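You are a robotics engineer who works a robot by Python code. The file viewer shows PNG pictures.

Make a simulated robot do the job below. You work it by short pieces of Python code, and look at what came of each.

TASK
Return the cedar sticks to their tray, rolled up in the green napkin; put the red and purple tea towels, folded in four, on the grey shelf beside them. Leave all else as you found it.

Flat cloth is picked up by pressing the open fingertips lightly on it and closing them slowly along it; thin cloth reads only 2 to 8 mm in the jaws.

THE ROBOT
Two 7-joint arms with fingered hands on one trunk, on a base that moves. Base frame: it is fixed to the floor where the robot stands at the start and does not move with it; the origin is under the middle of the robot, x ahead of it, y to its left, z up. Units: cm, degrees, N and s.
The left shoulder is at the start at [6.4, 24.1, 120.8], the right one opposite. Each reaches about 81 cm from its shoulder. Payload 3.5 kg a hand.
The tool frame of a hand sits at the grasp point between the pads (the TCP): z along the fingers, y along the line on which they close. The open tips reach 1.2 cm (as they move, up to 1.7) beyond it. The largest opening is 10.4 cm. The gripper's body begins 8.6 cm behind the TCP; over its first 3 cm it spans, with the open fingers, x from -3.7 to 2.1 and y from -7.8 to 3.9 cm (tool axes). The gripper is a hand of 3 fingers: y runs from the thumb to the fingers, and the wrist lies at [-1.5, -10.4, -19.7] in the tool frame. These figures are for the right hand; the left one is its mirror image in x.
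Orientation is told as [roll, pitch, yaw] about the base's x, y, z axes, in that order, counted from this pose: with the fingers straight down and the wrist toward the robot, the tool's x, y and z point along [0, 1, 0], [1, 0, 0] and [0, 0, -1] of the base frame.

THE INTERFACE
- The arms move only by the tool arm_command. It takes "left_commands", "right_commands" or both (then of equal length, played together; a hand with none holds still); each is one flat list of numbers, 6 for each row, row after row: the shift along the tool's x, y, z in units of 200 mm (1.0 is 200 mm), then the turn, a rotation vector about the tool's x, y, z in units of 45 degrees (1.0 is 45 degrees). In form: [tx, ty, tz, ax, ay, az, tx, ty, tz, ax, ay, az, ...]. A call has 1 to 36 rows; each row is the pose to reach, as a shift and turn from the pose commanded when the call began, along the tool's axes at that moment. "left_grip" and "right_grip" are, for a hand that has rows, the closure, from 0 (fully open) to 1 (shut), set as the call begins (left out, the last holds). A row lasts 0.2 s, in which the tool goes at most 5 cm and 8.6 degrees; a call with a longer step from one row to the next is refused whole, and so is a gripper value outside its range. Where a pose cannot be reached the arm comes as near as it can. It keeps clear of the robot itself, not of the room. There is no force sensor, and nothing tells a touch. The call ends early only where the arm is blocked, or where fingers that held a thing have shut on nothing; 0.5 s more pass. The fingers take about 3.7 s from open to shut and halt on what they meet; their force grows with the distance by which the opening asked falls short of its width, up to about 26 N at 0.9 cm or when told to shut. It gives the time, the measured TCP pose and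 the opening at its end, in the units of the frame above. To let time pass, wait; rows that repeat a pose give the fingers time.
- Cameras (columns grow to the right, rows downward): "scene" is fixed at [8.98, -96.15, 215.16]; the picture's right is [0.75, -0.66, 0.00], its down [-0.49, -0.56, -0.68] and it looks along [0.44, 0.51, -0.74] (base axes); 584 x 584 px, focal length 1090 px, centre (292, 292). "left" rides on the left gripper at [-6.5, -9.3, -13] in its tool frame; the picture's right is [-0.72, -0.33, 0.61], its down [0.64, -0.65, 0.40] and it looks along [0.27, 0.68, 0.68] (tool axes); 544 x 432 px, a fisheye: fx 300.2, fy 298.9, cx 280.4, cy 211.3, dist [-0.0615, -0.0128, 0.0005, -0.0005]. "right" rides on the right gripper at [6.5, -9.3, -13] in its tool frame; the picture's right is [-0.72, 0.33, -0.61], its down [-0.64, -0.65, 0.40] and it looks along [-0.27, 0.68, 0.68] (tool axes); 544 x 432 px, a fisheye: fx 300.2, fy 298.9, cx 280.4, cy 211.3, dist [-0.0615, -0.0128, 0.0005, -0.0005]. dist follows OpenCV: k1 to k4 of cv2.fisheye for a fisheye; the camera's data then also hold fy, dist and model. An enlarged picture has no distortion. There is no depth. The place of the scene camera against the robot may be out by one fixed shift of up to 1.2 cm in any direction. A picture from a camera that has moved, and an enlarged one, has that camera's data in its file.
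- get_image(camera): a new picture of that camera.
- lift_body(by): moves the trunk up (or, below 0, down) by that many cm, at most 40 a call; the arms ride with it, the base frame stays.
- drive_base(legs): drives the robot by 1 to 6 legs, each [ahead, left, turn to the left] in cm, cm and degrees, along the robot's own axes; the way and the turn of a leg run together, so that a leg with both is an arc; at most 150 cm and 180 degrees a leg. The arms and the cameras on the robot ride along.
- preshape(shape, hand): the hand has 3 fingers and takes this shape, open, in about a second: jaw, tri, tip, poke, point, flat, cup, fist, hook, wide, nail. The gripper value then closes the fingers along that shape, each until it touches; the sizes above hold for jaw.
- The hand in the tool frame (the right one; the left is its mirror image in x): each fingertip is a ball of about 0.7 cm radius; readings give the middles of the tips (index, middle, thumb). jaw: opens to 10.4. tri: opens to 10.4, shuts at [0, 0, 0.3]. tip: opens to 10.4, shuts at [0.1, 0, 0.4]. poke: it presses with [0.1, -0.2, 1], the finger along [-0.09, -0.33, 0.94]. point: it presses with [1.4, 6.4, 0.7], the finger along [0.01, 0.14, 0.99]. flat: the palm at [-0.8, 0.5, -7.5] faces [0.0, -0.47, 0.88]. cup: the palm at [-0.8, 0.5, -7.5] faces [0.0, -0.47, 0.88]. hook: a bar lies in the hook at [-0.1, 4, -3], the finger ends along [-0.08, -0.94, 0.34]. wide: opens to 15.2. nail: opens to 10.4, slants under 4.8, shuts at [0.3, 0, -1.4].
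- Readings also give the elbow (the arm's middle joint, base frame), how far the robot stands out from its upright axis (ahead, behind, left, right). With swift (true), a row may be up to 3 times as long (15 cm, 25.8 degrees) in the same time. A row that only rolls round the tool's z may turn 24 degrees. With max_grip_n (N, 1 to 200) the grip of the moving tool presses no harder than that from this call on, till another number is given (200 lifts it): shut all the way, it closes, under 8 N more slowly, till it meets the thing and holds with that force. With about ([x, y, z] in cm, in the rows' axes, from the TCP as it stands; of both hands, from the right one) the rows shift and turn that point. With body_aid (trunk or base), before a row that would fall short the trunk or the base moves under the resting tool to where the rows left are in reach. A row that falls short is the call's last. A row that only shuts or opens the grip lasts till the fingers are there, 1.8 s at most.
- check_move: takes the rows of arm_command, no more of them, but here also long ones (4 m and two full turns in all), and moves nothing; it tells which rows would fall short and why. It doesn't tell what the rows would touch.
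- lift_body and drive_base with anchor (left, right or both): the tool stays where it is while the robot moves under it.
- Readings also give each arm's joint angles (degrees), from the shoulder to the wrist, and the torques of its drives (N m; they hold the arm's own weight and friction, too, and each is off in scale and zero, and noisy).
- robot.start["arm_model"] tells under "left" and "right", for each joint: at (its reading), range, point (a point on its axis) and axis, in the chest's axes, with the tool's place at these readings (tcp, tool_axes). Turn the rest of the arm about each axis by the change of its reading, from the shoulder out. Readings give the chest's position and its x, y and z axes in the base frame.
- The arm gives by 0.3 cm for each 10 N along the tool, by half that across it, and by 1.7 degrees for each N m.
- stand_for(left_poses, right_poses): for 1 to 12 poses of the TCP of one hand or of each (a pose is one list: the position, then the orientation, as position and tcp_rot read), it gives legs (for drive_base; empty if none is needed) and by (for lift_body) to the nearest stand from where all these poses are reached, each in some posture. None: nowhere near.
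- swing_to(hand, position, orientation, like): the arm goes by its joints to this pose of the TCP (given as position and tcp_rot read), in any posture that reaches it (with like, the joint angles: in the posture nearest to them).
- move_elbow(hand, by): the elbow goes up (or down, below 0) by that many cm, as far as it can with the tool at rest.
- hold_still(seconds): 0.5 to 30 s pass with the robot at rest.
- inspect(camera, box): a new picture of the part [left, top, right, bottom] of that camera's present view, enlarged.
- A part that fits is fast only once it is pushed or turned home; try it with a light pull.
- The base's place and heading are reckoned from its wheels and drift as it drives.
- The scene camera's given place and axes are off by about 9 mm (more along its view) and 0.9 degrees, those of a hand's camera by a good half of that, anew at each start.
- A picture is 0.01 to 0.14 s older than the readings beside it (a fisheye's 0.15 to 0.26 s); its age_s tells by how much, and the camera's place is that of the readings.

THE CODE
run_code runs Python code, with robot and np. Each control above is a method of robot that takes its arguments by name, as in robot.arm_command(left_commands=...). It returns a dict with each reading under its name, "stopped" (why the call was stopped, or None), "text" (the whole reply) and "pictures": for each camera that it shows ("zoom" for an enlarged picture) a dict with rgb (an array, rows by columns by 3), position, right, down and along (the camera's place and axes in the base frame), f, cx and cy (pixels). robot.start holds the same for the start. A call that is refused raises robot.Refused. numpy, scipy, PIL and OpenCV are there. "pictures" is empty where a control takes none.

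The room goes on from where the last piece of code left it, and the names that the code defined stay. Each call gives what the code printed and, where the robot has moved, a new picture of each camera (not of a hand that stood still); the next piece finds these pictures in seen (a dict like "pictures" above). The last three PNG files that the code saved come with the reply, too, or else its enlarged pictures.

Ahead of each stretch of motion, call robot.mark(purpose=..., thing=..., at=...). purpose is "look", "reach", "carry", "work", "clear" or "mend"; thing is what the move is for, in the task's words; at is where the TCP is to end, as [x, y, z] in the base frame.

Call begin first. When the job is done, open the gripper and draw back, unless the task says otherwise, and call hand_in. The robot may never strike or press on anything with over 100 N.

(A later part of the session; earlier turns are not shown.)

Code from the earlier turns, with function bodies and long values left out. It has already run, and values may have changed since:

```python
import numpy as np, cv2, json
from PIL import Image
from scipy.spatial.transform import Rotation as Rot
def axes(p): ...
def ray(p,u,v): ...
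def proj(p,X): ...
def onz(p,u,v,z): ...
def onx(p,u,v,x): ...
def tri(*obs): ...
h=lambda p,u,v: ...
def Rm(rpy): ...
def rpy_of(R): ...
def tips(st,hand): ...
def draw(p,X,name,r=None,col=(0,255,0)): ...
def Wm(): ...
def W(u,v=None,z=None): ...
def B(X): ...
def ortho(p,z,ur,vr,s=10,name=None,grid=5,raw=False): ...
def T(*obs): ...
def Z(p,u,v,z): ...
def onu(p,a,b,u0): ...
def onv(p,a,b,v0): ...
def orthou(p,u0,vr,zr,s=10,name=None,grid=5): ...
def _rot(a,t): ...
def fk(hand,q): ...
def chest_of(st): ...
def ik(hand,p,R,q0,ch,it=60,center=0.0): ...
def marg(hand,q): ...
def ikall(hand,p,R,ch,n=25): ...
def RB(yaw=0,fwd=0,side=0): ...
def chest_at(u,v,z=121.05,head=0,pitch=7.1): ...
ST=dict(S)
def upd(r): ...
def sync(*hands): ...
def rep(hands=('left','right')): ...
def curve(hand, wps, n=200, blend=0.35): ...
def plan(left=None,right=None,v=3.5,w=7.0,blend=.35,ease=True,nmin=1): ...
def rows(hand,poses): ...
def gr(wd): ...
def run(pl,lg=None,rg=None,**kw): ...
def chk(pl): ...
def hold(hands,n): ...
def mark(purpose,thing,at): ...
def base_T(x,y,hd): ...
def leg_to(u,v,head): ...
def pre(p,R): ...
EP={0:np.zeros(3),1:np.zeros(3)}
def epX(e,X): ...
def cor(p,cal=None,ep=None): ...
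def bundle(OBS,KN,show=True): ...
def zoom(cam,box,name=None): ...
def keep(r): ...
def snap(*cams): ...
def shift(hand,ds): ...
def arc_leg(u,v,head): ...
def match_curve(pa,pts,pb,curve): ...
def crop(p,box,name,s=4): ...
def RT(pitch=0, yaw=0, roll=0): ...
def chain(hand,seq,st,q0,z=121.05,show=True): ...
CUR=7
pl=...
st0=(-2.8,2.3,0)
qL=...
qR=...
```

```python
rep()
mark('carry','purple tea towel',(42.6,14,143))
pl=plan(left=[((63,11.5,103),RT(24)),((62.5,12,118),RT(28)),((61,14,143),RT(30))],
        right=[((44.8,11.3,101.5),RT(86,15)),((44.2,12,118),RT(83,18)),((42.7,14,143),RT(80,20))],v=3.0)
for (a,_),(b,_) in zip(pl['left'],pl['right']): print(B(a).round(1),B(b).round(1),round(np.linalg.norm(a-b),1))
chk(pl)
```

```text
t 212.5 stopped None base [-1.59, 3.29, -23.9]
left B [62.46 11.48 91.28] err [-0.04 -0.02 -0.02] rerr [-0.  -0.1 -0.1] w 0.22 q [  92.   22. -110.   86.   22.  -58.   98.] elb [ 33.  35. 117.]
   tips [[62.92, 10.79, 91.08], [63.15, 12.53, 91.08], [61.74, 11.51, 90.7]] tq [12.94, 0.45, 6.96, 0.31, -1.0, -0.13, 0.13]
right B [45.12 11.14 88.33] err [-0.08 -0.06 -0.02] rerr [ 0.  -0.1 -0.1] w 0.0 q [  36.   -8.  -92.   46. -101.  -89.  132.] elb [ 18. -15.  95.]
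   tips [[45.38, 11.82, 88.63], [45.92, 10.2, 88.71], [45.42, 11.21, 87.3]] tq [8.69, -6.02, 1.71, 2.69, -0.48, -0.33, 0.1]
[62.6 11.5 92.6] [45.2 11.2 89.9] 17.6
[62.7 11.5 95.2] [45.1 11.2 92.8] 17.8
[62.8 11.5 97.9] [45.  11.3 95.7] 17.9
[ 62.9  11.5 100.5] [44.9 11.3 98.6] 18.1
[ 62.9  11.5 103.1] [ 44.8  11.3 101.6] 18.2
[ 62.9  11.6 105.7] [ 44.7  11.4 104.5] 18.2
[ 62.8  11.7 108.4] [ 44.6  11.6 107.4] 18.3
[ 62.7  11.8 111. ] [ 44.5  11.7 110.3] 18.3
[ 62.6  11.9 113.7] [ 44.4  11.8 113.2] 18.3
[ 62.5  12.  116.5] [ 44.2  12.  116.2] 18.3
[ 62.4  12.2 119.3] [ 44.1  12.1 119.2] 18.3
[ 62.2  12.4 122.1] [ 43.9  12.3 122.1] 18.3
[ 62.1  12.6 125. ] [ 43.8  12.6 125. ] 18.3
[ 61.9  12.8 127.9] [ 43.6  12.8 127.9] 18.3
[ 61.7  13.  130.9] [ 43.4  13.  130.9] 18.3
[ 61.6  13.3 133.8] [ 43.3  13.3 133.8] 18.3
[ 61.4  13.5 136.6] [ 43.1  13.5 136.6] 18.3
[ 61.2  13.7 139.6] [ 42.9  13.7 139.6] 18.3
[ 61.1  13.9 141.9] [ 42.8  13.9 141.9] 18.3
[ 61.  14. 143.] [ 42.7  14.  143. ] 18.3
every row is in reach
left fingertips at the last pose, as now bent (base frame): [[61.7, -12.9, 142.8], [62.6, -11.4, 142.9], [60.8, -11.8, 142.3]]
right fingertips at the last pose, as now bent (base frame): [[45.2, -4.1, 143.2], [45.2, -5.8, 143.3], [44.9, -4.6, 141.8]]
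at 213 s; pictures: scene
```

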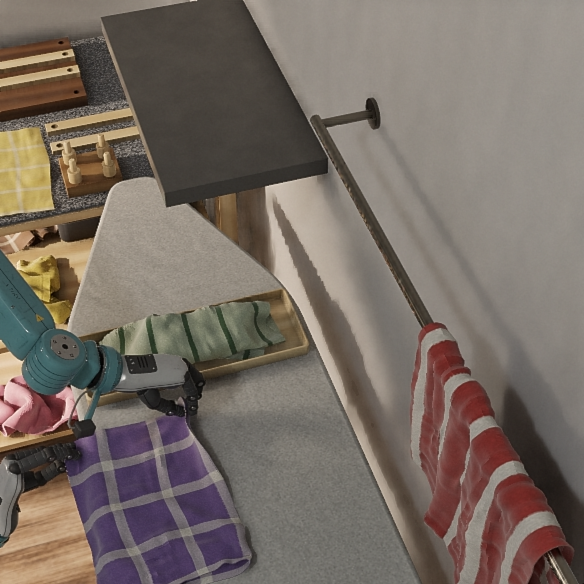

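```python
pl=plan(left=[((62.8,10.5,103),RT(24)),((62.4,10,118),RT(28)),((61,14,143),RT(30))],
        right=[((44.9,10.3,101.5),RT(86,15)),((44.4,10,118),RT(83,18)),((43.0,14,143),RT(80,20))],v=3.0)
run(pl); rep()
P=snap()
Image.fromarray(P['right']['rgb']).resize((1088,864),Image.LANCZOS).save('b.png')
Image.fromarray(P['left']['rgb']).resize((1088,864),Image.LANCZOS).save('c.png')
s5=zoom('scene',[60,170,360,470],'a')
```

```text
t 217.2 stopped None base [-1.59, 3.29, -23.9]
left B [ 60.97  13.98 143.  ] err [-0.03 -0.02 -0.  ] rerr [-0.2  0.1  0.2] w 0.22 q [138.  19. -88.  64.  70. -73.  47.] elb [ 26.  33. 140.]
   tips [[61.61, 13.28, 142.93], [61.68, 15.02, 142.93], [60.36, 14.01, 142.3]] tq [10.11, 1.2, 5.18, -1.13, -1.07, 0.64, 0.2]
right B [ 43.02  13.94 143.  ] err [ 0.02 -0.06 -0.  ] rerr [-0.2 -0.1 -0.1] w 0.0 q [104.  -2. -64. 112. -12. -88.  67.] elb [ 34. -19. 125.]
   tips [[43.22, 14.67, 143.23], [44.0, 13.07, 143.35], [43.14, 13.99, 141.93]] tq [12.52, 0.23, 5.27, -0.4, -0.93, 0.54, 0.14]
at 218 s; pictures: scene, right, left, b.png, c.png, a.png
```

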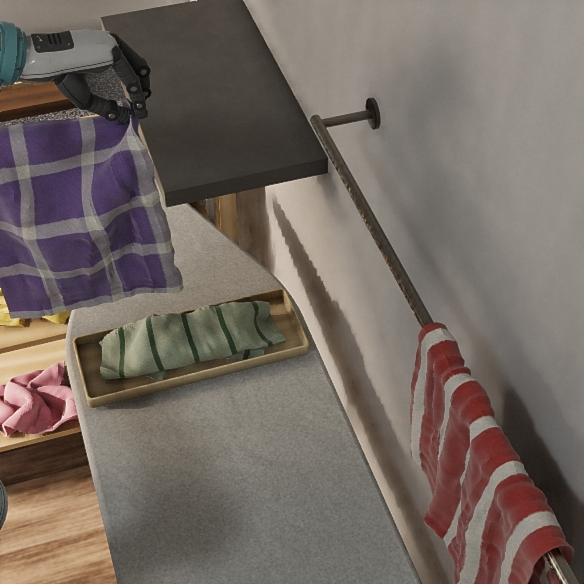

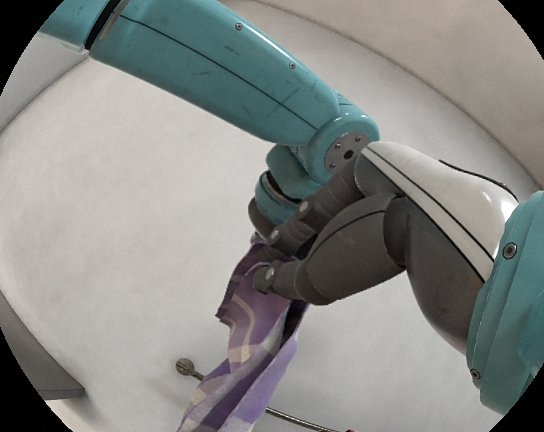

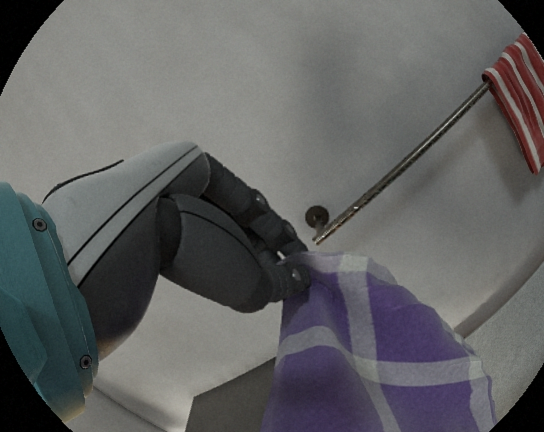

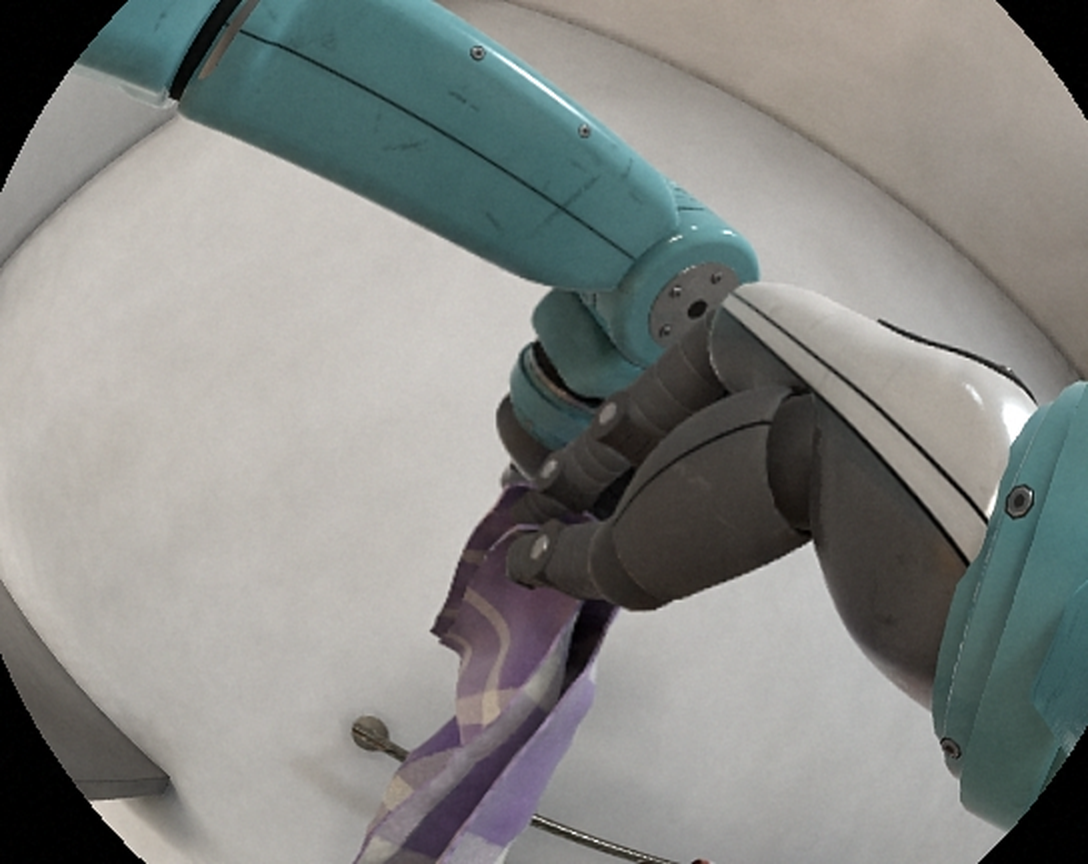

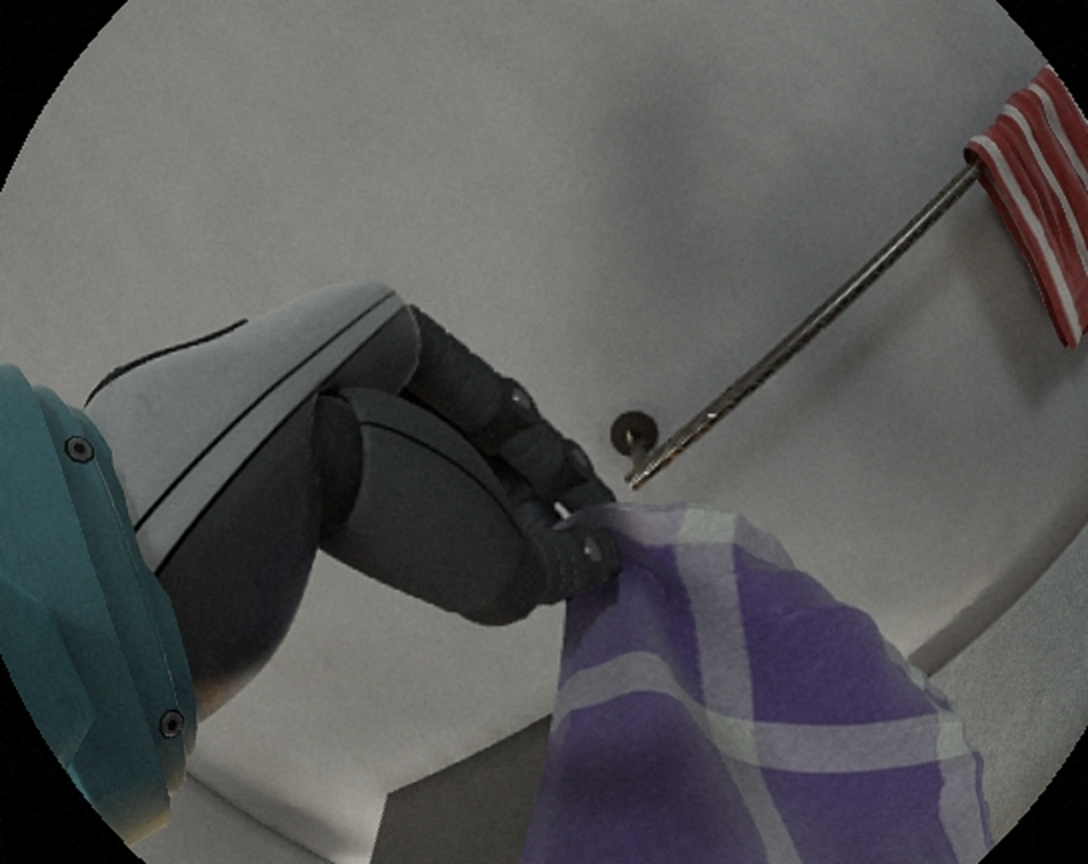

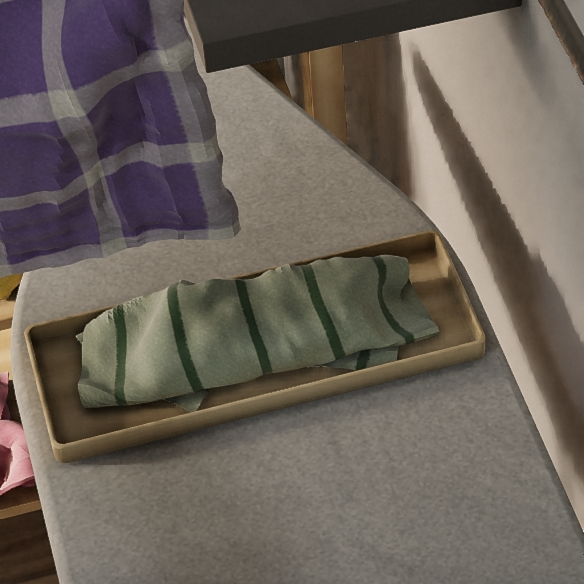

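```python
s6=zoom('scene',[0,90,240,330],'a')
l6=zoom('left',[380,250,544,432],'b')
r6=zoom('right',[130,230,330,432],'c')
```

```text
at 218 s; pictures: a.png, b.png, c.png
```

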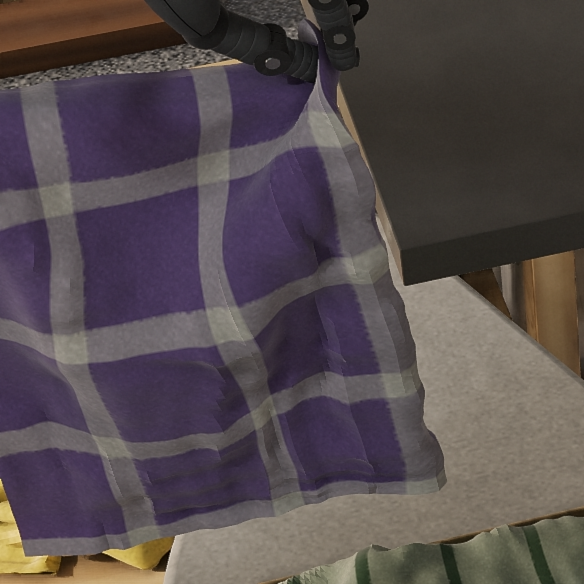

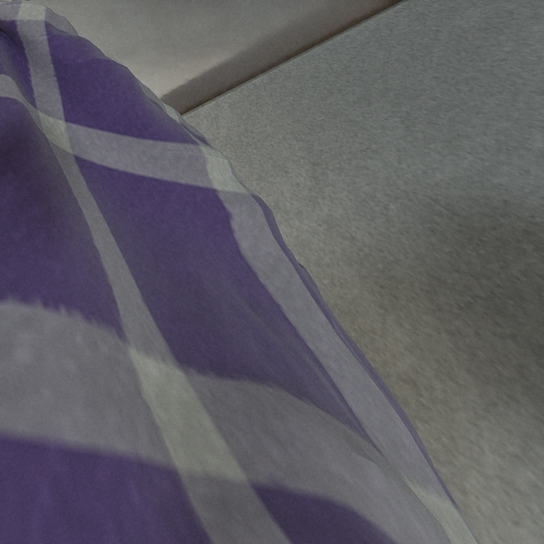

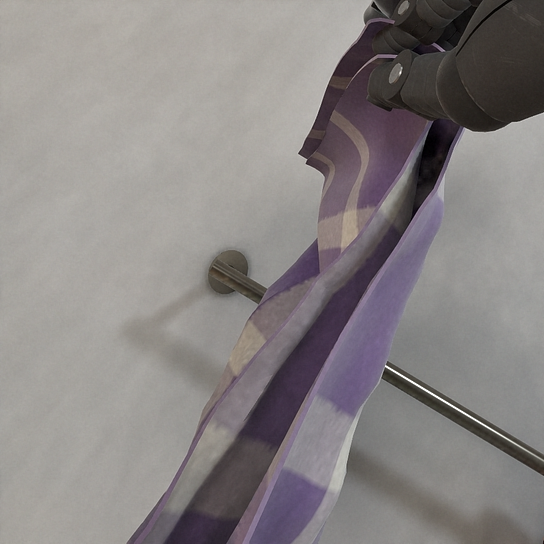

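```python
for nm,px in [('far bottom',(444,490)),('near bottom',(24,555)),('far mid',(410,320)),('far up',(375,200)),('top edge',(100,80)),('bottom mid',(250,515))]:
    print(nm,[onv(s6,*px,v).round(1).tolist() for v in (11,12.5,14,15.5)])
```

```text
far bottom [[63.0, 11.0, 115.9], [63.2, 12.5, 114.3], [63.5, 14.0, 112.7], [63.8, 15.5, 111.1]]
near bottom [[41.5, 11.0, 118.3], [41.5, 12.5, 116.8], [41.4, 14.0, 115.2], [41.3, 15.5, 113.7]]
far mid [[62.2, 11.0, 128.2], [62.5, 12.5, 126.8], [62.7, 14.0, 125.4], [63.0, 15.5, 124.1]]
far up [[61.2, 11.0, 136.2], [61.5, 12.5, 134.9], [61.7, 14.0, 133.6], [61.9, 15.5, 132.4]]
top edge [[50.0, 11.0, 145.9], [50.1, 12.5, 144.8], [50.1, 14.0, 143.7], [50.2, 15.5, 142.6]]
bottom mid [[52.9, 11.0, 117.4], [53.0, 12.5, 115.8], [53.1, 14.0, 114.3], [53.2, 15.5, 112.7]]
at 218 s; pictures: none, as the robot has not moved
```

```python
for st1 in [(21.5,42.5,8),(21.5,42.5,13),(21.5,42.5,18)]:
  for z in (121.05,):
    print(st1,z)
    chain('left',[('top',(86.8,72,139),RT(30)),('mid',(86.8,56,125),RT(30)),('end',(86.8,66,115),RT(30))],st1,ST['left_joint angles'],z=z)
    chain('right',[('top',(68.8,72,139),RT(75,25)),('a',(68.8,64,133),RT(75,25)),('mid',(68.8,56,125),RT(70,25)),('mid2',(68.8,61,122),RT(65,25)),('end',(68.8,66,115.3),RT(60,25)),('out',(62,64,117),RT(62,25))],st1,ST['right_joint angles'],z=z)
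```

```text
(21.5, 42.5, 8) 121.05
  l top      [119.  26. -64.  59.  61. -70.  24.] m 45 e 0.0 elb [ 48.  82. 133.] wr [ 68.  74. 151.]
  l mid      [107.  19. -74.  83.  42. -72.  58.] m 42 e 0.0 elb [ 52.  78. 127.] wr [ 68.  58. 137.]
  l end      [ 90.  35. -68.  94.  34. -63.  54.] m 50 e 0.0 elb [ 48.  86. 119.] wr [ 68.  68. 127.]
  r top      [113. -17. -79.  82.  -7. -81.  84.] m 6 e 0.0 elb [ 56.  35. 129.] wr [ 50.  61. 134.]
  r a        [ 89.  -6. -70. 107. -24. -85.  68.] m 17 e 0.0 elb [ 60.  29. 117.] wr [ 50.  53. 128.]
  r mid      [ 62.   2. -60. 126. -32. -79.  51.] m 18 e 0.0 elb [ 56.  24. 104.] wr [ 49.  45. 122.]
  r mid2     [ 64.  -4. -65. 116. -32. -82.  55.] m 19 e 0.0 elb [ 56.  28. 106.] wr [ 49.  50. 121.]
  r end      [ 62.  -9. -72. 104. -35. -80.  63.] m 14 e 0.0 elb [ 54.  30. 105.] wr [ 49.  55. 116.]
  r out      [ 50. -13. -72. 116. -46. -84.  50.] m 10 e 0.0 elb [ 50.  32. 100.] wr [ 42.  53. 117.]
(21.5, 42.5, 13) 121.05
  l top      [120.  17. -63.  50.  62. -66.  20.] m 40 e 0.0 elb [ 47.  80. 133.] wr [ 68.  74. 151.]
  l mid      [107.  11. -74.  75.  42. -68.  55.] m 34 e 0.0 elb [ 50.  77. 127.] wr [ 68.  58. 137.]
  l end      [ 90.  26. -68.  87.  34. -60.  51.] m 49 e 0.0 elb [ 47.  84. 119.] wr [ 68.  68. 127.]
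  r top      [109. -12. -76.  87. -10. -85.  79.] m 11 e 0.0 elb [ 58.  36. 128.] wr [ 50.  61. 134.]
  r a        [ 82.  -4. -64. 111. -28. -86.  59.] m 19 e 0.0 elb [ 61.  32. 114.] wr [ 50.  53. 128.]
  r mid      [ 56.   3. -55. 130. -34. -79.  44.] m 14 e 0.0 elb [ 56.  27. 102.] wr [ 49.  45. 122.]
  r mid2     [ 59.  -2. -60. 120. -35. -82.  49.] m 21 e 0.0 elb [ 56.  30. 103.] wr [ 49.  50. 121.]
  r end      [ 57.  -6. -67. 108. -38. -80.  58.] m 17 e 0.0 elb [ 54.  31. 102.] wr [ 49.  55. 116.]
  r out      [ 46. -12. -68. 119. -49. -84.  46.] m 11 e 0.0 elb [50. 33. 99.] wr [ 42.  53. 117.]
(21.5, 42.5, 18) 121.05
  l top      [121.   7. -62.  37.  65. -62.  14.] m 30 e 0.0 elb [ 45.  77. 134.] wr [ 68.  74. 151.]
  l mid      [108.   3. -74.  68.  44. -64.  53.] m 26 e 0.0 elb [ 48.  75. 128.] wr [ 68.  58. 137.]
  l end      [ 92.  18. -69.  80.  35. -57.  48.] m 41 e 0.0 elb [ 46.  83. 119.] wr [ 68.  68. 127.]
  r top      [104.  -8. -71.  92. -15. -88.  71.] m 15 e 0.0 elb [ 61.  37. 125.] wr [ 50.  61. 134.]
  r a        [ 76.  -2. -58. 115. -33. -86.  51.] m 21 e 0.0 elb [ 61.  34. 111.] wr [ 50.  53. 128.]
  r mid      [ 51.   3. -50. 134. -36. -80.  37.] m 10 e 0.0 elb [ 56.  29. 100.] wr [ 49.  45. 122.]
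  r mid2     [ 53.  -1. -55. 125. -38. -82.  43.] m 19 e 0.0 elb [ 56.  31. 101.] wr [ 49.  50. 121.]
  r end      [ 52.  -4. -62. 113. -42. -80.  52.] m 19 e 0.0 elb [ 54.  33. 100.] wr [ 49.  55. 116.]
  r out      [ 42. -10. -65. 123. -53. -84.  42.] m 13 e 0.0 elb [49. 34. 97.] wr [ 42.  53. 117.]
at 218 s; pictures: none, as the robot has not moved
```

```python
leg=arc_leg(21.3,42.3,10); print(leg)
mark('carry','purple tea towel',(64.4,61.7,143))
r=robot.drive_base(legs=[leg]); upd(r); sync(); CUR+=1; EP[CUR]=np.zeros(3)
rep(); print(ST['text'][:300])
P=snap()
Image.fromarray(P['right']['rgb']).resize((1088,864),Image.LANCZOS).save('b.png')
Image.fromarray(P['left']['rgb']).resize((1088,864),Image.LANCZOS).save('c.png')
s7=zoom('scene',[40,0,340,300],'a')
```

```text
[27.54726408756079, 37.71241641564087, 9.899999999999999]
t 220.9 stopped None base [35.99, 28.01, -13.9]
left B [ 81.66  63.68 142.93] err [0. 0. 0.] rerr [0. 0. 0.] w 0.22 q [138.  19. -88.  64.  70. -73.  48.] elb [ 44.  76. 140.]
   tips [[82.41, 63.12, 142.86], [82.17, 64.84, 142.85], [81.05, 63.6, 142.23]] tq [10.68, 0.42, 5.62, -1.75, -0.97, 0.61, 0.16]
right B [ 64.    60.41 142.95] err [0. 0. 0.] rerr [0. 0. 0.] w 0.0 q [103.  -2. -64. 112. -12. -88.  67.] elb [ 61.  27. 125.]
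   tips [[64.07, 61.16, 143.18], [65.14, 59.72, 143.29], [64.11, 60.48, 141.88]] tq [13.06, 0.91, 5.42, -0.79, -0.9, 0.48, 0.15]
time: 220.9
left_position: [100.5, 24.96, 142.93]
left_tcp_rot: [-0.2, -30.1, -13.5]
left_gripper_width: 0.22
left_shape: jaw
left_fingertips: [[-0.69, 0.52, 0.38], [1.05, 0.58, 0.42], [0.03, -0.88, 0.3]]
left_joint angles: [137.8, 19.1, -87.9, 64.0, 70.0, -73.3, 47.6]
left_joint torques: [10.68, 0.
at 223 s; pictures: scene, right, left, b.png, c.png, a.png
```

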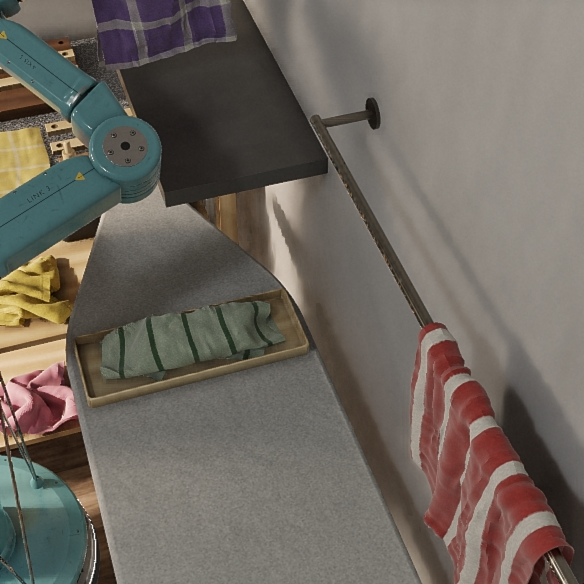

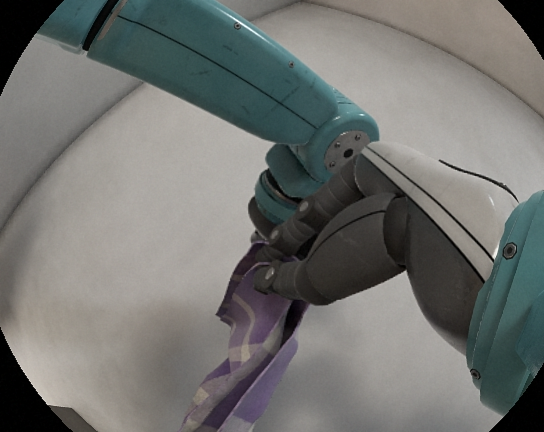

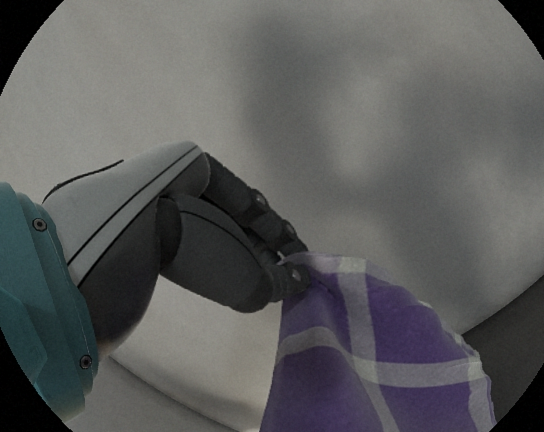

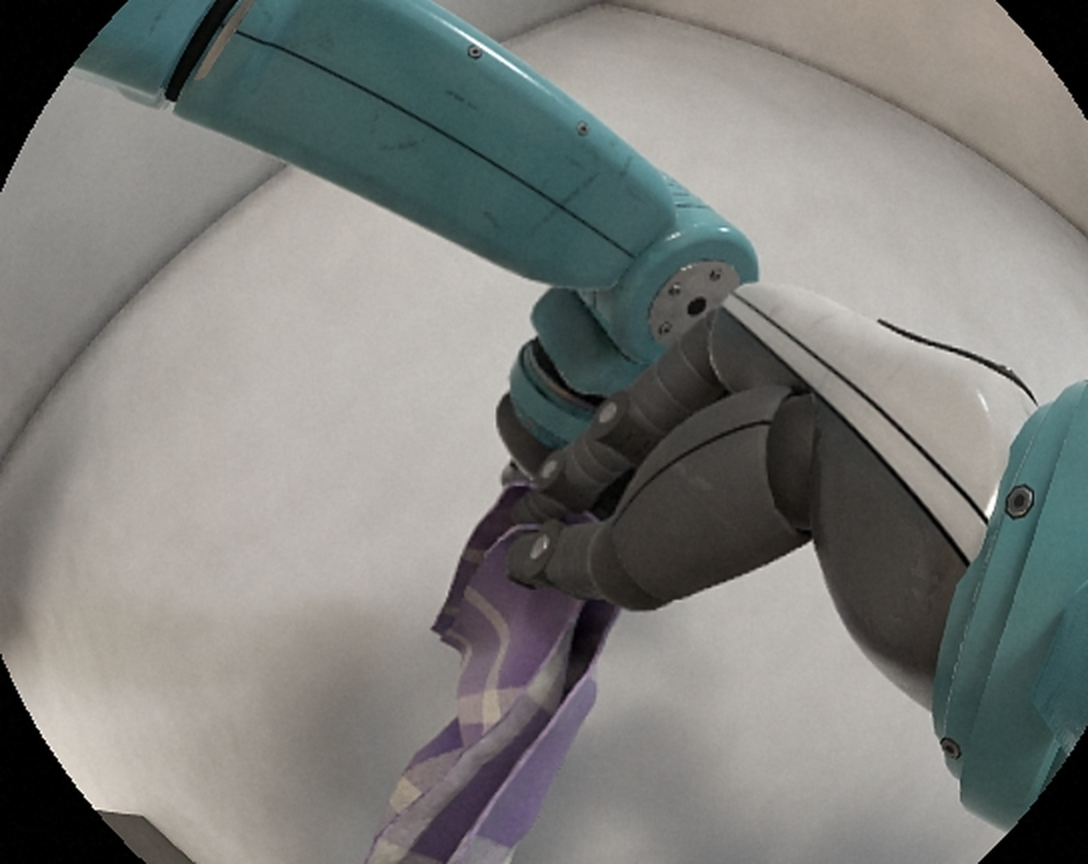

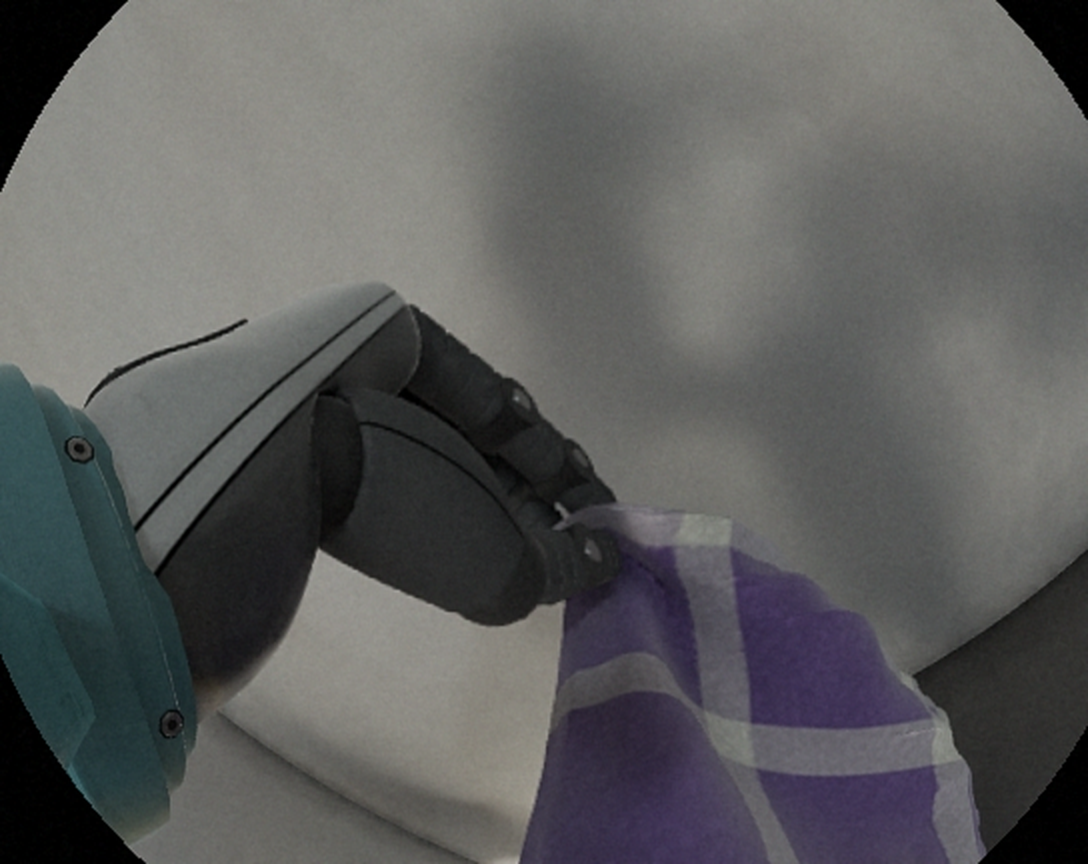

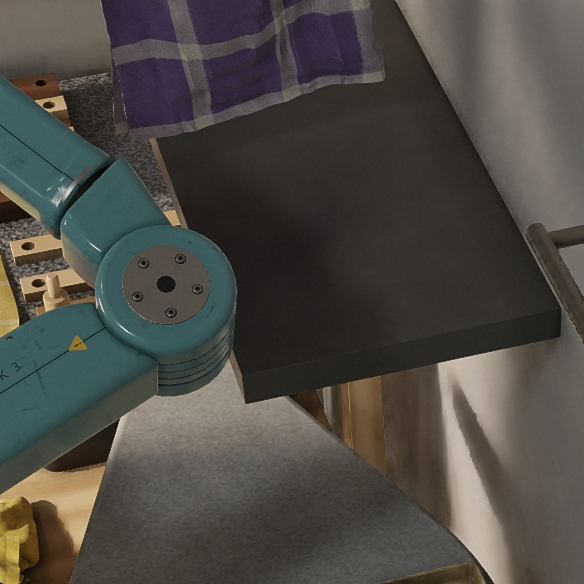

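```python
# drift check: shelf/wall junction in the left camera, shelf corner in the right camera
for px in [(918/2,668/2),(1086/2,552/2)]: print('left cam junction',Z(P['left'],*px,113.0))
print('right cam',Z(P['right'],150/2,820/2,113.0),Z(P['right'],95/2,812/2,113.0))
draw(cor(s7),np.array([ST['right_elbow']]),'a',r=5.2)
for nm,px in [('far bottom',(385,77)),('near bottom',(130,137))]:
    print(nm,[Z(s7,*px,z).round(1).tolist() for z in (116,117.5,119)])
```

```text
left cam junction [ 91.49  60.88 113.  ]
left cam junction [ 90.98  45.59 113.  ]
right cam [ 92.21  80.29 113.  ] [ 83.66  80.57 113.  ]
far bottom [[85.6, 63.0, 116.0], [85.0, 60.8, 117.5], [84.4, 58.6, 119.0]]
near bottom [[63.6, 61.3, 116.0], [63.3, 59.1, 117.5], [63.1, 56.9, 119.0]]
at 223 s; pictures: a.png
```

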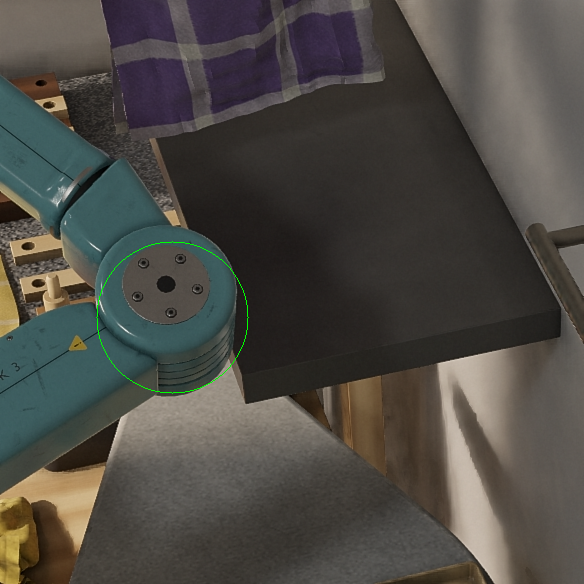

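```python
def boxd(p,lo,hi): return np.linalg.norm(np.maximum(0,np.maximum(np.array(lo)-p,p-np.array(hi))))
SH=((66,33.4,110.3),(90.4,81.3,113)); TR=((48.6,18.1,80),(82.8,31,93.2))
def sim(hand,poses,q0=None,ch=None,every=2):
    q=np.array(ST[hand+'_joint angles'] if q0 is None else q0,float); ch=ch or chest_of(ST)
    for i,(p,R) in enumerate(poses):
        q,e,Pp=ik(hand,p,R,q,ch,40,.1)
        el=B(Pp[3]); f0=B(Pp[4]); wr=B(Pp[5])
        fa=min(boxd(f0+(wr-f0)*t,*SH) for t in np.linspace(0,1,8))
        cam=B(p+R@np.array([6.5 if hand=='right' else -6.5,-9.3,-13]))
        if i%every==0 or i==len(poses)-1: print(B(p).round(1),q.round(0),'m',round(marg(hand,q)),'e',round(e,1),'elb',el.round(0),'dE',round(boxd(el,*SH),1),'dF',round(fa,1),'dTray',round(boxd(el,*TR),1),'cam',round(boxd(cam,*SH),1))
    return q
UL,UR=86.9,68.9
def zl(seq): return dict(left=[((UL,v,z),RT(30)) for v,z,p,y in seq],right=[((UR,v,z),RT(p,y)) for v,z,p,y in seq])
seqA=[(74,139,80,24),(71,136.6,80,22),(67,135,79,20),(63,132.3,78,19),(59,128.8,77,18),(56,125.8,76,18)]
plA=plan(**zl(seqA),v=2.5)
q=sim('right',plA['right']); print()
_=sim('left',plA['left'],every=5)
print()
back=[(W(UR,v,z),RT(p,y)) for v,z,p,y in [(57,124,74,18),(59.5,121.5,70,18),(62,118.5,66,18),(63.5,115.3,62,18)]]
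_=sim('right',back,q,every=1)
```

```text
[ 64.4  61.6 142.6] [104.  -3. -65. 110. -12. -88.  69.] m 20 e 0.0 elb [ 60.  27. 126.] dE 15.0 dF 18.4 dTray 32.3 cam 28.6
[ 66.   66.  141.3] [106.  -9. -71.  98. -15. -85.  74.] m 14 e 0.0 elb [ 59.  30. 126.] dE 15.2 dF 18.5 dTray 33.0 cam 26.6
[ 67.6  70.4 140. ] [109. -16. -76.  84. -16. -82.  81.] m 7 e 0.0 elb [ 57.  34. 127.] dE 16.6 dF 19.0 dTray 33.9 cam 24.6
[ 68.9  72.1 137.5] [107. -20. -80.  77. -18. -82.  84.] m 3 e 0.0 elb [ 56.  36. 126.] dE 16.4 dF 17.9 dTray 33.2 cam 21.8
[ 68.9  67.8 135.3] [100. -14. -77.  89. -24. -88.  77.] m 9 e 0.0 elb [ 58.  33. 123.] dE 12.5 dF 14.7 dTray 29.6 cam 20.3
[ 68.9  63.6 132.7] [ 89. -10. -72. 101. -32. -90.  68.] m 13 e 0.0 elb [ 59.  31. 117.] dE 8.4 dF 10.9 dTray 24.0 cam 18.6
[ 68.9  59.9 129.5] [ 75.  -6. -68. 110. -40. -87.  59.] m 17 e 0.0 elb [ 58.  29. 111.] dE 8.9 dF 9.2 dTray 17.4 cam 16.7
[ 68.9  56.7 126.5] [ 64.  -3. -64. 118. -46. -82.  53.] m 20 e 0.0 elb [ 56.  27. 105.] dE 12.7 dF 10.6 dTray 11.9 cam 15.2
[ 68.9  56.  125.8] [ 60.  -3. -63. 119. -47. -80.  51.] m 20 e 0.0 elb [ 56.  26. 104.] dE 14.1 dF 11.3 dTray 10.6 cam 14.9

[ 82.1  64.6 142.6] [133.  20. -80.  64.  64. -76.  44.] m 37 e 0.0 elb [ 45.  77. 138.] dE 32.7 dF 34.2 dTray 64.4 cam 36.2
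[ 86.4  72.8 139.1] [120.  24. -63.  54.  63. -68.  18.] m 47 e 0.0 elb [ 47.  80. 133.] dE 27.5 dF 28.0 dTray 62.8 cam 32.7
[ 86.9  63.6 132.7] [112.  22. -66.  71.  53. -69.  38.] m 45 e 0.0 elb [ 49.  79. 129.] dE 23.7 dF 23.5 dTray 60.0 cam 26.3
[ 86.9  56.  125.8] [107.  17. -72.  79.  43. -70.  53.] m 40 e 0.0 elb [ 51.  77. 127.] dE 20.6 dF 19.3 dTray 56.6 cam 19.4

[ 68.9  57.  124. ] [ 58.  -4. -64. 117. -48. -80.  52.] m 19 e 0.0 elb [ 55.  27. 103.] dE 14.9 dF 12.2 dTray 9.7 cam 14.6
[ 68.9  59.5 121.5] [ 57.  -8. -65. 112. -48. -81.  53.] m 15 e 0.0 elb [ 54.  29. 103.] dE 15.0 dF 13.0 dTray 9.6 cam 14.4
[ 68.9  62.  118.5] [ 57. -11. -68. 106. -47. -82.  57.] m 12 e 0.0 elb [ 53.  30. 103.] dE 15.3 dF 13.7 dTray 9.5 cam 14.2
[ 68.9  63.5 115.3] [ 56. -12. -69. 102. -46. -83.  59.] m 11 e 0.0 elb [ 52.  31. 102.] dE 15.9 dF 14.5 dTray 9.2 cam 14.2
at 223 s; pictures: none, as the robot has not moved
```

```python
seqA=[(74,139.2,80,27),(71,136.6,80,24),(67,135,79,20),(64.5,133.4,78,19)]
plA=plan(**zl(seqA),v=2.2)
chk(plA)
mark('work','purple tea towel',(UR,64.5,133.4))
run(plA); rep()
s8=zoom('scene',[80,0,300,220],'a')
print(boxd(B(ST['right_elbow']),*SH))
```

```text
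every row is in reach
left fingertips at the last pose, as now bent (base frame): [[105.9, 22.7, 133.3], [106.7, 24.3, 133.4], [104.9, 23.9, 132.8]]
right fingertips at the last pose, as now bent (base frame): [[89.6, 31.4, 133.6], [89.6, 29.7, 133.7], [89.3, 30.9, 132.3]]
t 226.9 stopped None base [36.01, 28.03, -13.9]
left B [ 86.85  64.48 133.43] err [-0.05 -0.02  0.03] rerr [-0.1 -0.2  0.1] w 0.22 q [124.  25. -87.  70.  67. -58.  43.] elb [ 46.  80. 134.]
   tips [[87.49, 63.79, 133.36], [87.57, 65.53, 133.36], [86.24, 64.51, 132.73]] tq [12.0, -0.22, 6.47, -0.93, -0.83, 0.69, 0.16]
right B [ 68.87  64.48 133.43] err [-0.03 -0.02  0.03] rerr [-0.1  0.1 -0.2] w 0.0 q [112.  -8. -90.  98. -10. -98.  91.] elb [ 59.  30. 129.]
   tips [[69.08, 65.21, 133.64], [69.85, 63.59, 133.76], [68.95, 64.51, 132.36]] tq [13.06, 1.44, 5.74, -1.66, -0.92, 0.1, 0.11]
17.706535079344096
at 227 s; pictures: scene, right, left, a.png
```

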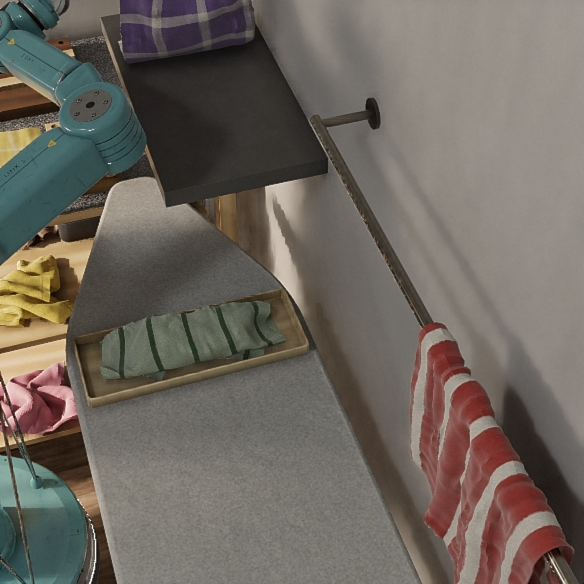

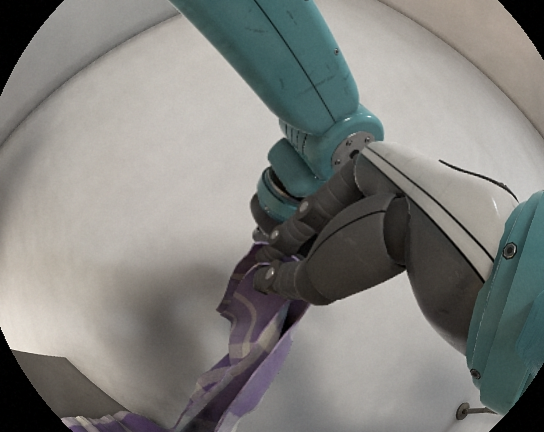

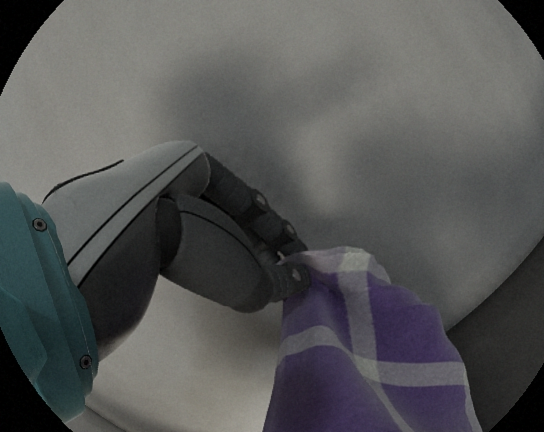

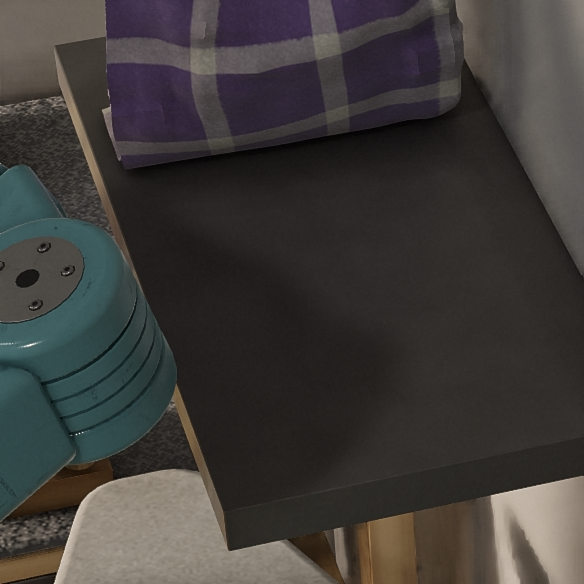

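```python
r8=zoom('right',[30,330,230,432],'b')
print('hem near corner',Z(s8,103,108,113.3),'belly near',Z(s8,128,168,114.5),'belly far',Z(s8,458,108,114.5))
seqB=[(61,130.6,77,18),(58,127.6,76,18),(56,125.3,75,18)]
plB=plan(**zl(seqB),v=2.2)
q=sim('right',plB['right'],every=1); print()
back=[(W(UR,v,z),RT(p,y)) for v,z,p,y in [(57,124,74,18),(59.5,121.5,70,18),(62,118.5,66,18),(64.5,115.3,62,18)]]
_=sim('right',back,q,every=1)
```

```text
hem near corner [ 67.66  72.89 113.3 ] belly near [ 67.5   64.27 114.5 ] belly far [ 88.38  64.06 114.5 ]
[ 68.9  63.7 132.7] [102.  -7. -83. 100. -20. -96.  81.] m 16 e 0.0 elb [ 60.  30. 124.] dE 13.0 dF 14.3 dTray 30.5 cam 18.7
[ 68.9  62.1 131.5] [ 91.  -6. -77. 105. -29. -94.  72.] m 17 e 0.0 elb [ 60.  29. 119.] dE 9.2 dF 11.0 dTray 25.3 cam 17.9
[ 68.9  60.5 130.1] [ 82.  -6. -72. 108. -36. -91.  64.] m 17 e 0.0 elb [ 59.  29. 114.] dE 8.2 dF 9.3 dTray 20.6 cam 17.2
[ 68.9  59.1 128.7] [ 74.  -5. -68. 112. -41. -87.  58.] m 18 e 0.0 elb [ 58.  28. 110.] dE 9.4 dF 9.3 dTray 16.8 cam 16.4
[ 68.9  57.6 127.2] [ 67.  -4. -66. 116. -44. -84.  55.] m 19 e 0.0 elb [ 57.  27. 107.] dE 11.3 dF 10.1 dTray 13.7 cam 15.7
[ 68.9  56.5 125.9] [ 62.  -3. -64. 118. -46. -82.  53.] m 20 e 0.0 elb [ 56.  27. 105.] dE 13.2 dF 11.0 dTray 11.6 cam 15.2
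[ 68.9  56.  125.3] [ 59.  -3. -63. 119. -47. -80.  51.] m 20 e 0.0 elb [ 55.  26. 104.] dE 14.4 dF 11.6 dTray 10.4 cam 14.9

[ 68.9  57.  124. ] [ 58.  -4. -64. 117. -49. -80.  52.] m 19 e 0.0 elb [ 55.  27. 103.] dE 15.1 dF 12.3 dTray 9.7 cam 14.6
[ 68.9  59.5 121.5] [ 57.  -8. -65. 112. -48. -81.  54.] m 15 e 0.0 elb [ 54.  29. 103.] dE 15.1 dF 13.1 dTray 9.6 cam 14.4
[ 68.9  62.  118.5] [ 57. -11. -68. 106. -47. -82.  57.] m 12 e 0.0 elb [ 53.  30. 103.] dE 15.4 dF 13.8 dTray 9.6 cam 14.2
[ 68.9  64.5 115.3] [ 57. -13. -70.  99. -46. -83.  61.] m 10 e 0.0 elb [ 52.  31. 103.] dE 15.6 dF 14.4 dTray 9.8 cam 14.2
at 228 s; pictures: b.png
```

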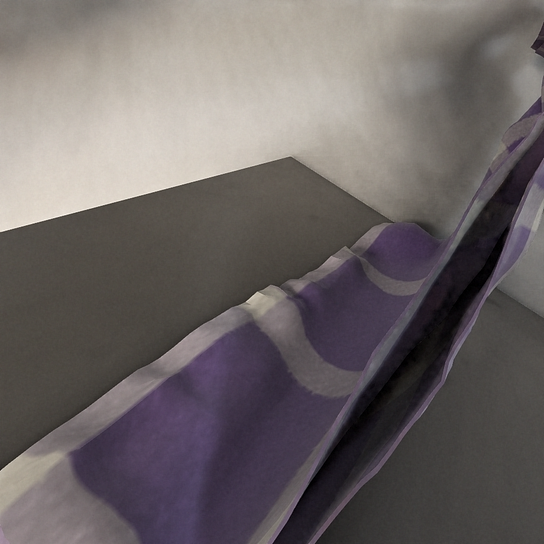

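```python
for px in [(0,470),(130,385),(250,300),(345,248),(385,223),(420,224),(440,240)]: print(px,[Z(r8,*px,z).round(1).tolist() for z in (113.3,113.8,114.5)])
print('shelf corner',Z(r8,291,157,113.0),Z(r8,0,233,113.0),Z(r8,540,310,113.0))
s9=zoom('scene',[105,10,185,90],'a')
r9=zoom('right',[0,360,140,432],'b')
```

```text
(0, 470) [[69.1, 72.2, 113.3], [68.4, 71.9, 113.8], [67.6, 71.6, 114.5]]
(130, 385) [[71.8, 71.9, 113.3], [71.1, 71.6, 113.8], [70.1, 71.3, 114.5]]
(250, 300) [[76.9, 71.6, 113.3], [75.9, 71.4, 113.8], [74.6, 71.1, 114.5]]
(345, 248) [[84.2, 70.2, 113.3], [83.0, 70.1, 113.8], [81.3, 69.8, 114.5]]
(385, 223) [[90.0, 69.4, 113.3], [88.6, 69.3, 113.8], [86.6, 69.1, 114.5]]
(420, 224) [[93.5, 66.8, 113.3], [91.9, 66.7, 113.8], [89.8, 66.7, 114.5]]
(440, 240) [[92.9, 64.2, 113.3], [91.4, 64.3, 113.8], [89.2, 64.4, 114.5]]
shelf corner [ 91.82  80.7  113.  ] [ 73.94  80.87 113.  ] [ 92.73  52.37 113.  ]
at 228 s; pictures: a.png, b.png
```

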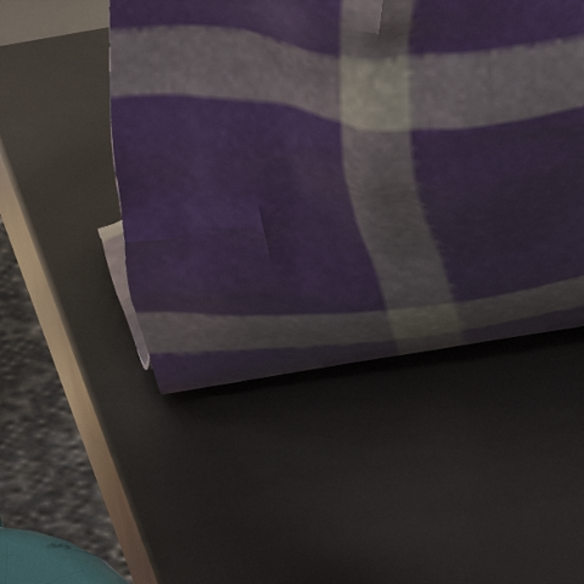

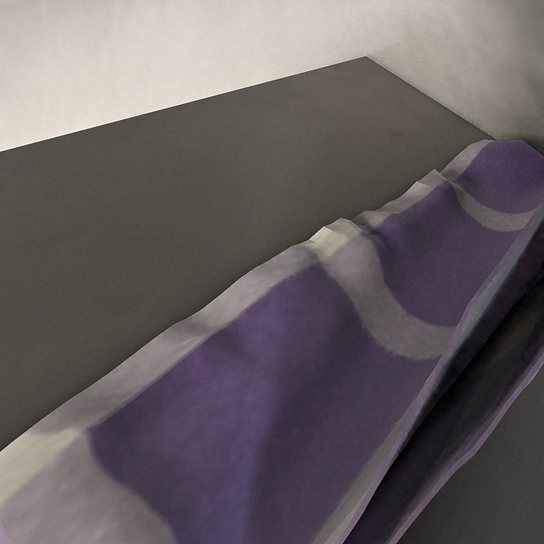

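```python
ch=chest_of(ST)
def swivel(hand,p,R,ch,q0):
    q,e,Pp=ik(hand,p,R,q0,ch,60,0); S=Pp[1]; Wr=Pp[5]; E=Pp[3]; ax=(Wr-S)/np.linalg.norm(Wr-S)
    out=[]
    for a in range(-60,70,5):
        Rr=Rot.from_rotvec(ax*np.radians(a)).as_matrix(); el=B(S+Rr@(E-S)); f0=B(S+Rr@(Pp[4]-S)); wr=B(Wr)
        out.append((boxd(el,*SH),min(boxd(f0+(wr-f0)*t,*SH) for t in np.linspace(0,1,8)),el.round(0).tolist()))
    return min(out,key=lambda o:o[0]),min(o[1] for o in out)
for v,z,p,y in [(62,131,77,18),(56,127,76,18),(50,125.5,75,18),(57,125,74,18),(62,122,70,18),(67.3,115.3,62,18),(67.3,115.3,62,25)]:
    print(v,z,swivel('right',W(UR,v,z),RT(p,y),ch,[70,-5,-68,112,-41,-87,58]))
seqB=[(60,130.3,77,18),(55,127.3,76,18),(50,125.6,75,18)]
plB=plan(**zl(seqB),v=2.2); chk(plB)
q=sim('right',plB['right'],every=2)
```

```text
62 131 ((np.float64(7.969400979232619), np.float64(9.873648022588954), [59.0, 30.0, 115.0]), np.float64(9.817942198769062))
56 127 ((np.float64(10.88431962420832), np.float64(8.188075091594245), [60.0, 24.0, 111.0]), np.float64(8.09099801109418))
50 125.5 ((np.float64(15.884372132280937), np.float64(10.348928999709981), [59.0, 19.0, 108.0]), np.float64(10.037038446169243))
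57 125 ((np.float64(10.502618126230123), np.float64(8.093510657786254), [60.0, 25.0, 112.0]), np.float64(8.093510657786254))
62 122 ((np.float64(8.275569012866512), np.float64(8.780666072642154), [59.0, 29.0, 114.0]), np.float64(8.780666072642154))
67.3 115.3 ((np.float64(8.556410504603022), np.float64(9.800178956611594), [58.0, 33.0, 115.0]), np.float64(9.800178956611594))
67.3 115.3 ((np.float64(7.972105780573431), np.float64(8.589952621473115), [59.0, 30.0, 115.0]), np.float64(8.589952621473115))
every row is in reach
left fingertips at the last pose, as now bent (base frame): [[100.0, 9.4, 125.5], [100.8, 11.0, 125.6], [99.0, 10.6, 125.0]]
right fingertips at the last pose, as now bent (base frame): [[83.8, 18.2, 125.8], [83.7, 16.5, 125.9], [83.3, 17.6, 124.5]]
[ 68.9  63.6 132.8] [102.  -7. -83. 101. -20. -96.  81.] m 16 e 0.0 elb [ 60.  30. 124.] dE 13.0 dF 14.3 dTray 30.5 cam 18.8
[ 68.9  60.1 130.4] [ 82.  -5. -71. 109. -36. -91.  63.] m 18 e 0.0 elb [ 59.  28. 114.] dE 8.3 dF 9.3 dTray 20.6 cam 17.3
[ 68.9  56.4 128.1] [ 67.  -3. -64. 118. -43. -85.  53.] m 20 e 0.0 elb [ 57.  27. 107.] dE 11.4 dF 9.9 dTray 13.9 cam 16.1
[ 68.9  52.4 126.4] [ 58.   1. -59. 127. -44. -80.  47.] m 17 e 0.0 elb [ 55.  24. 103.] dE 15.8 dF 11.6 dTray 9.7 cam 15.4
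[ 68.9  50.  125.6] [ 53.   3. -56. 131. -44. -77.  43.] m 13 e 0.0 elb [ 54.  23. 101.] dE 18.5 dF 13.2 dTray 7.6 cam 15.1
at 228 s; pictures: scene
```

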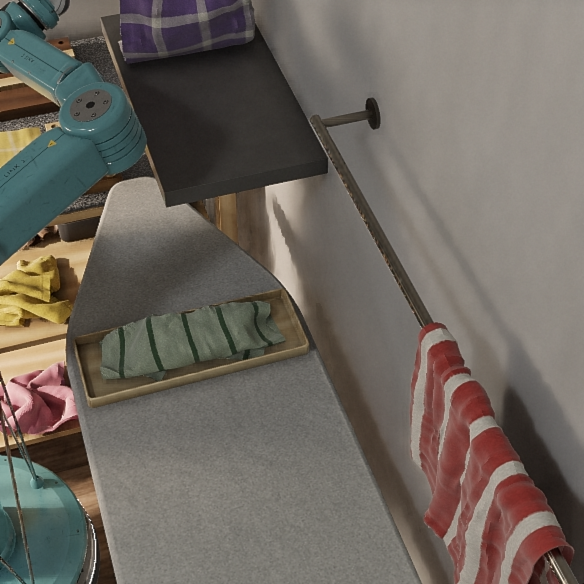

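```python
seqB=[(60,130.3,76,18),(55,127.5,73,19),(50.5,126,70,22)]
plB=plan(**zl(seqB),v=2.0)
mark('work','purple tea towel',(UR,50.5,126))
run(plB); rep()
print(boxd(B(ST['right_elbow']),*SH),boxd(B(ST['right_elbow']),*TR))
s10=zoom('scene',[80,0,300,220],'a')
r10=zoom('right',[0,232,260,432],'b')
```

```text
t 230.1 stopped None base [36.01, 28.03, -13.9]
left B [ 86.85  50.54 126.03] err [-0.05  0.04  0.03] rerr [-0.1 -0.2  0. ] w 0.22 q [121.  11. -93.  75.  54. -62.  67.] elb [ 50.  73. 133.]
   tips [[87.49, 49.84, 125.96], [87.52, 51.59, 126.09], [86.24, 50.56, 125.33]] tq [12.44, 2.16, 7.06, -1.23, -1.07, 0.39, 0.14]
right B [ 68.9   50.52 125.94] err [-0.    0.02 -0.06] rerr [-0.  -0.2 -0.1] w 0.0 q [ 108.   19.  -94.  133.   -9. -103.   94.] elb [ 62.  16. 126.]
   tips [[69.1, 51.27, 126.09], [69.96, 49.7, 126.18], [68.84, 50.5, 124.87]] tq [13.47, -0.67, 6.01, -0.96, -0.87, 0.07, 0.13]
22.133186916734786 33.05614377942514
at 230 s; pictures: scene, right, left, a.png, b.png
```

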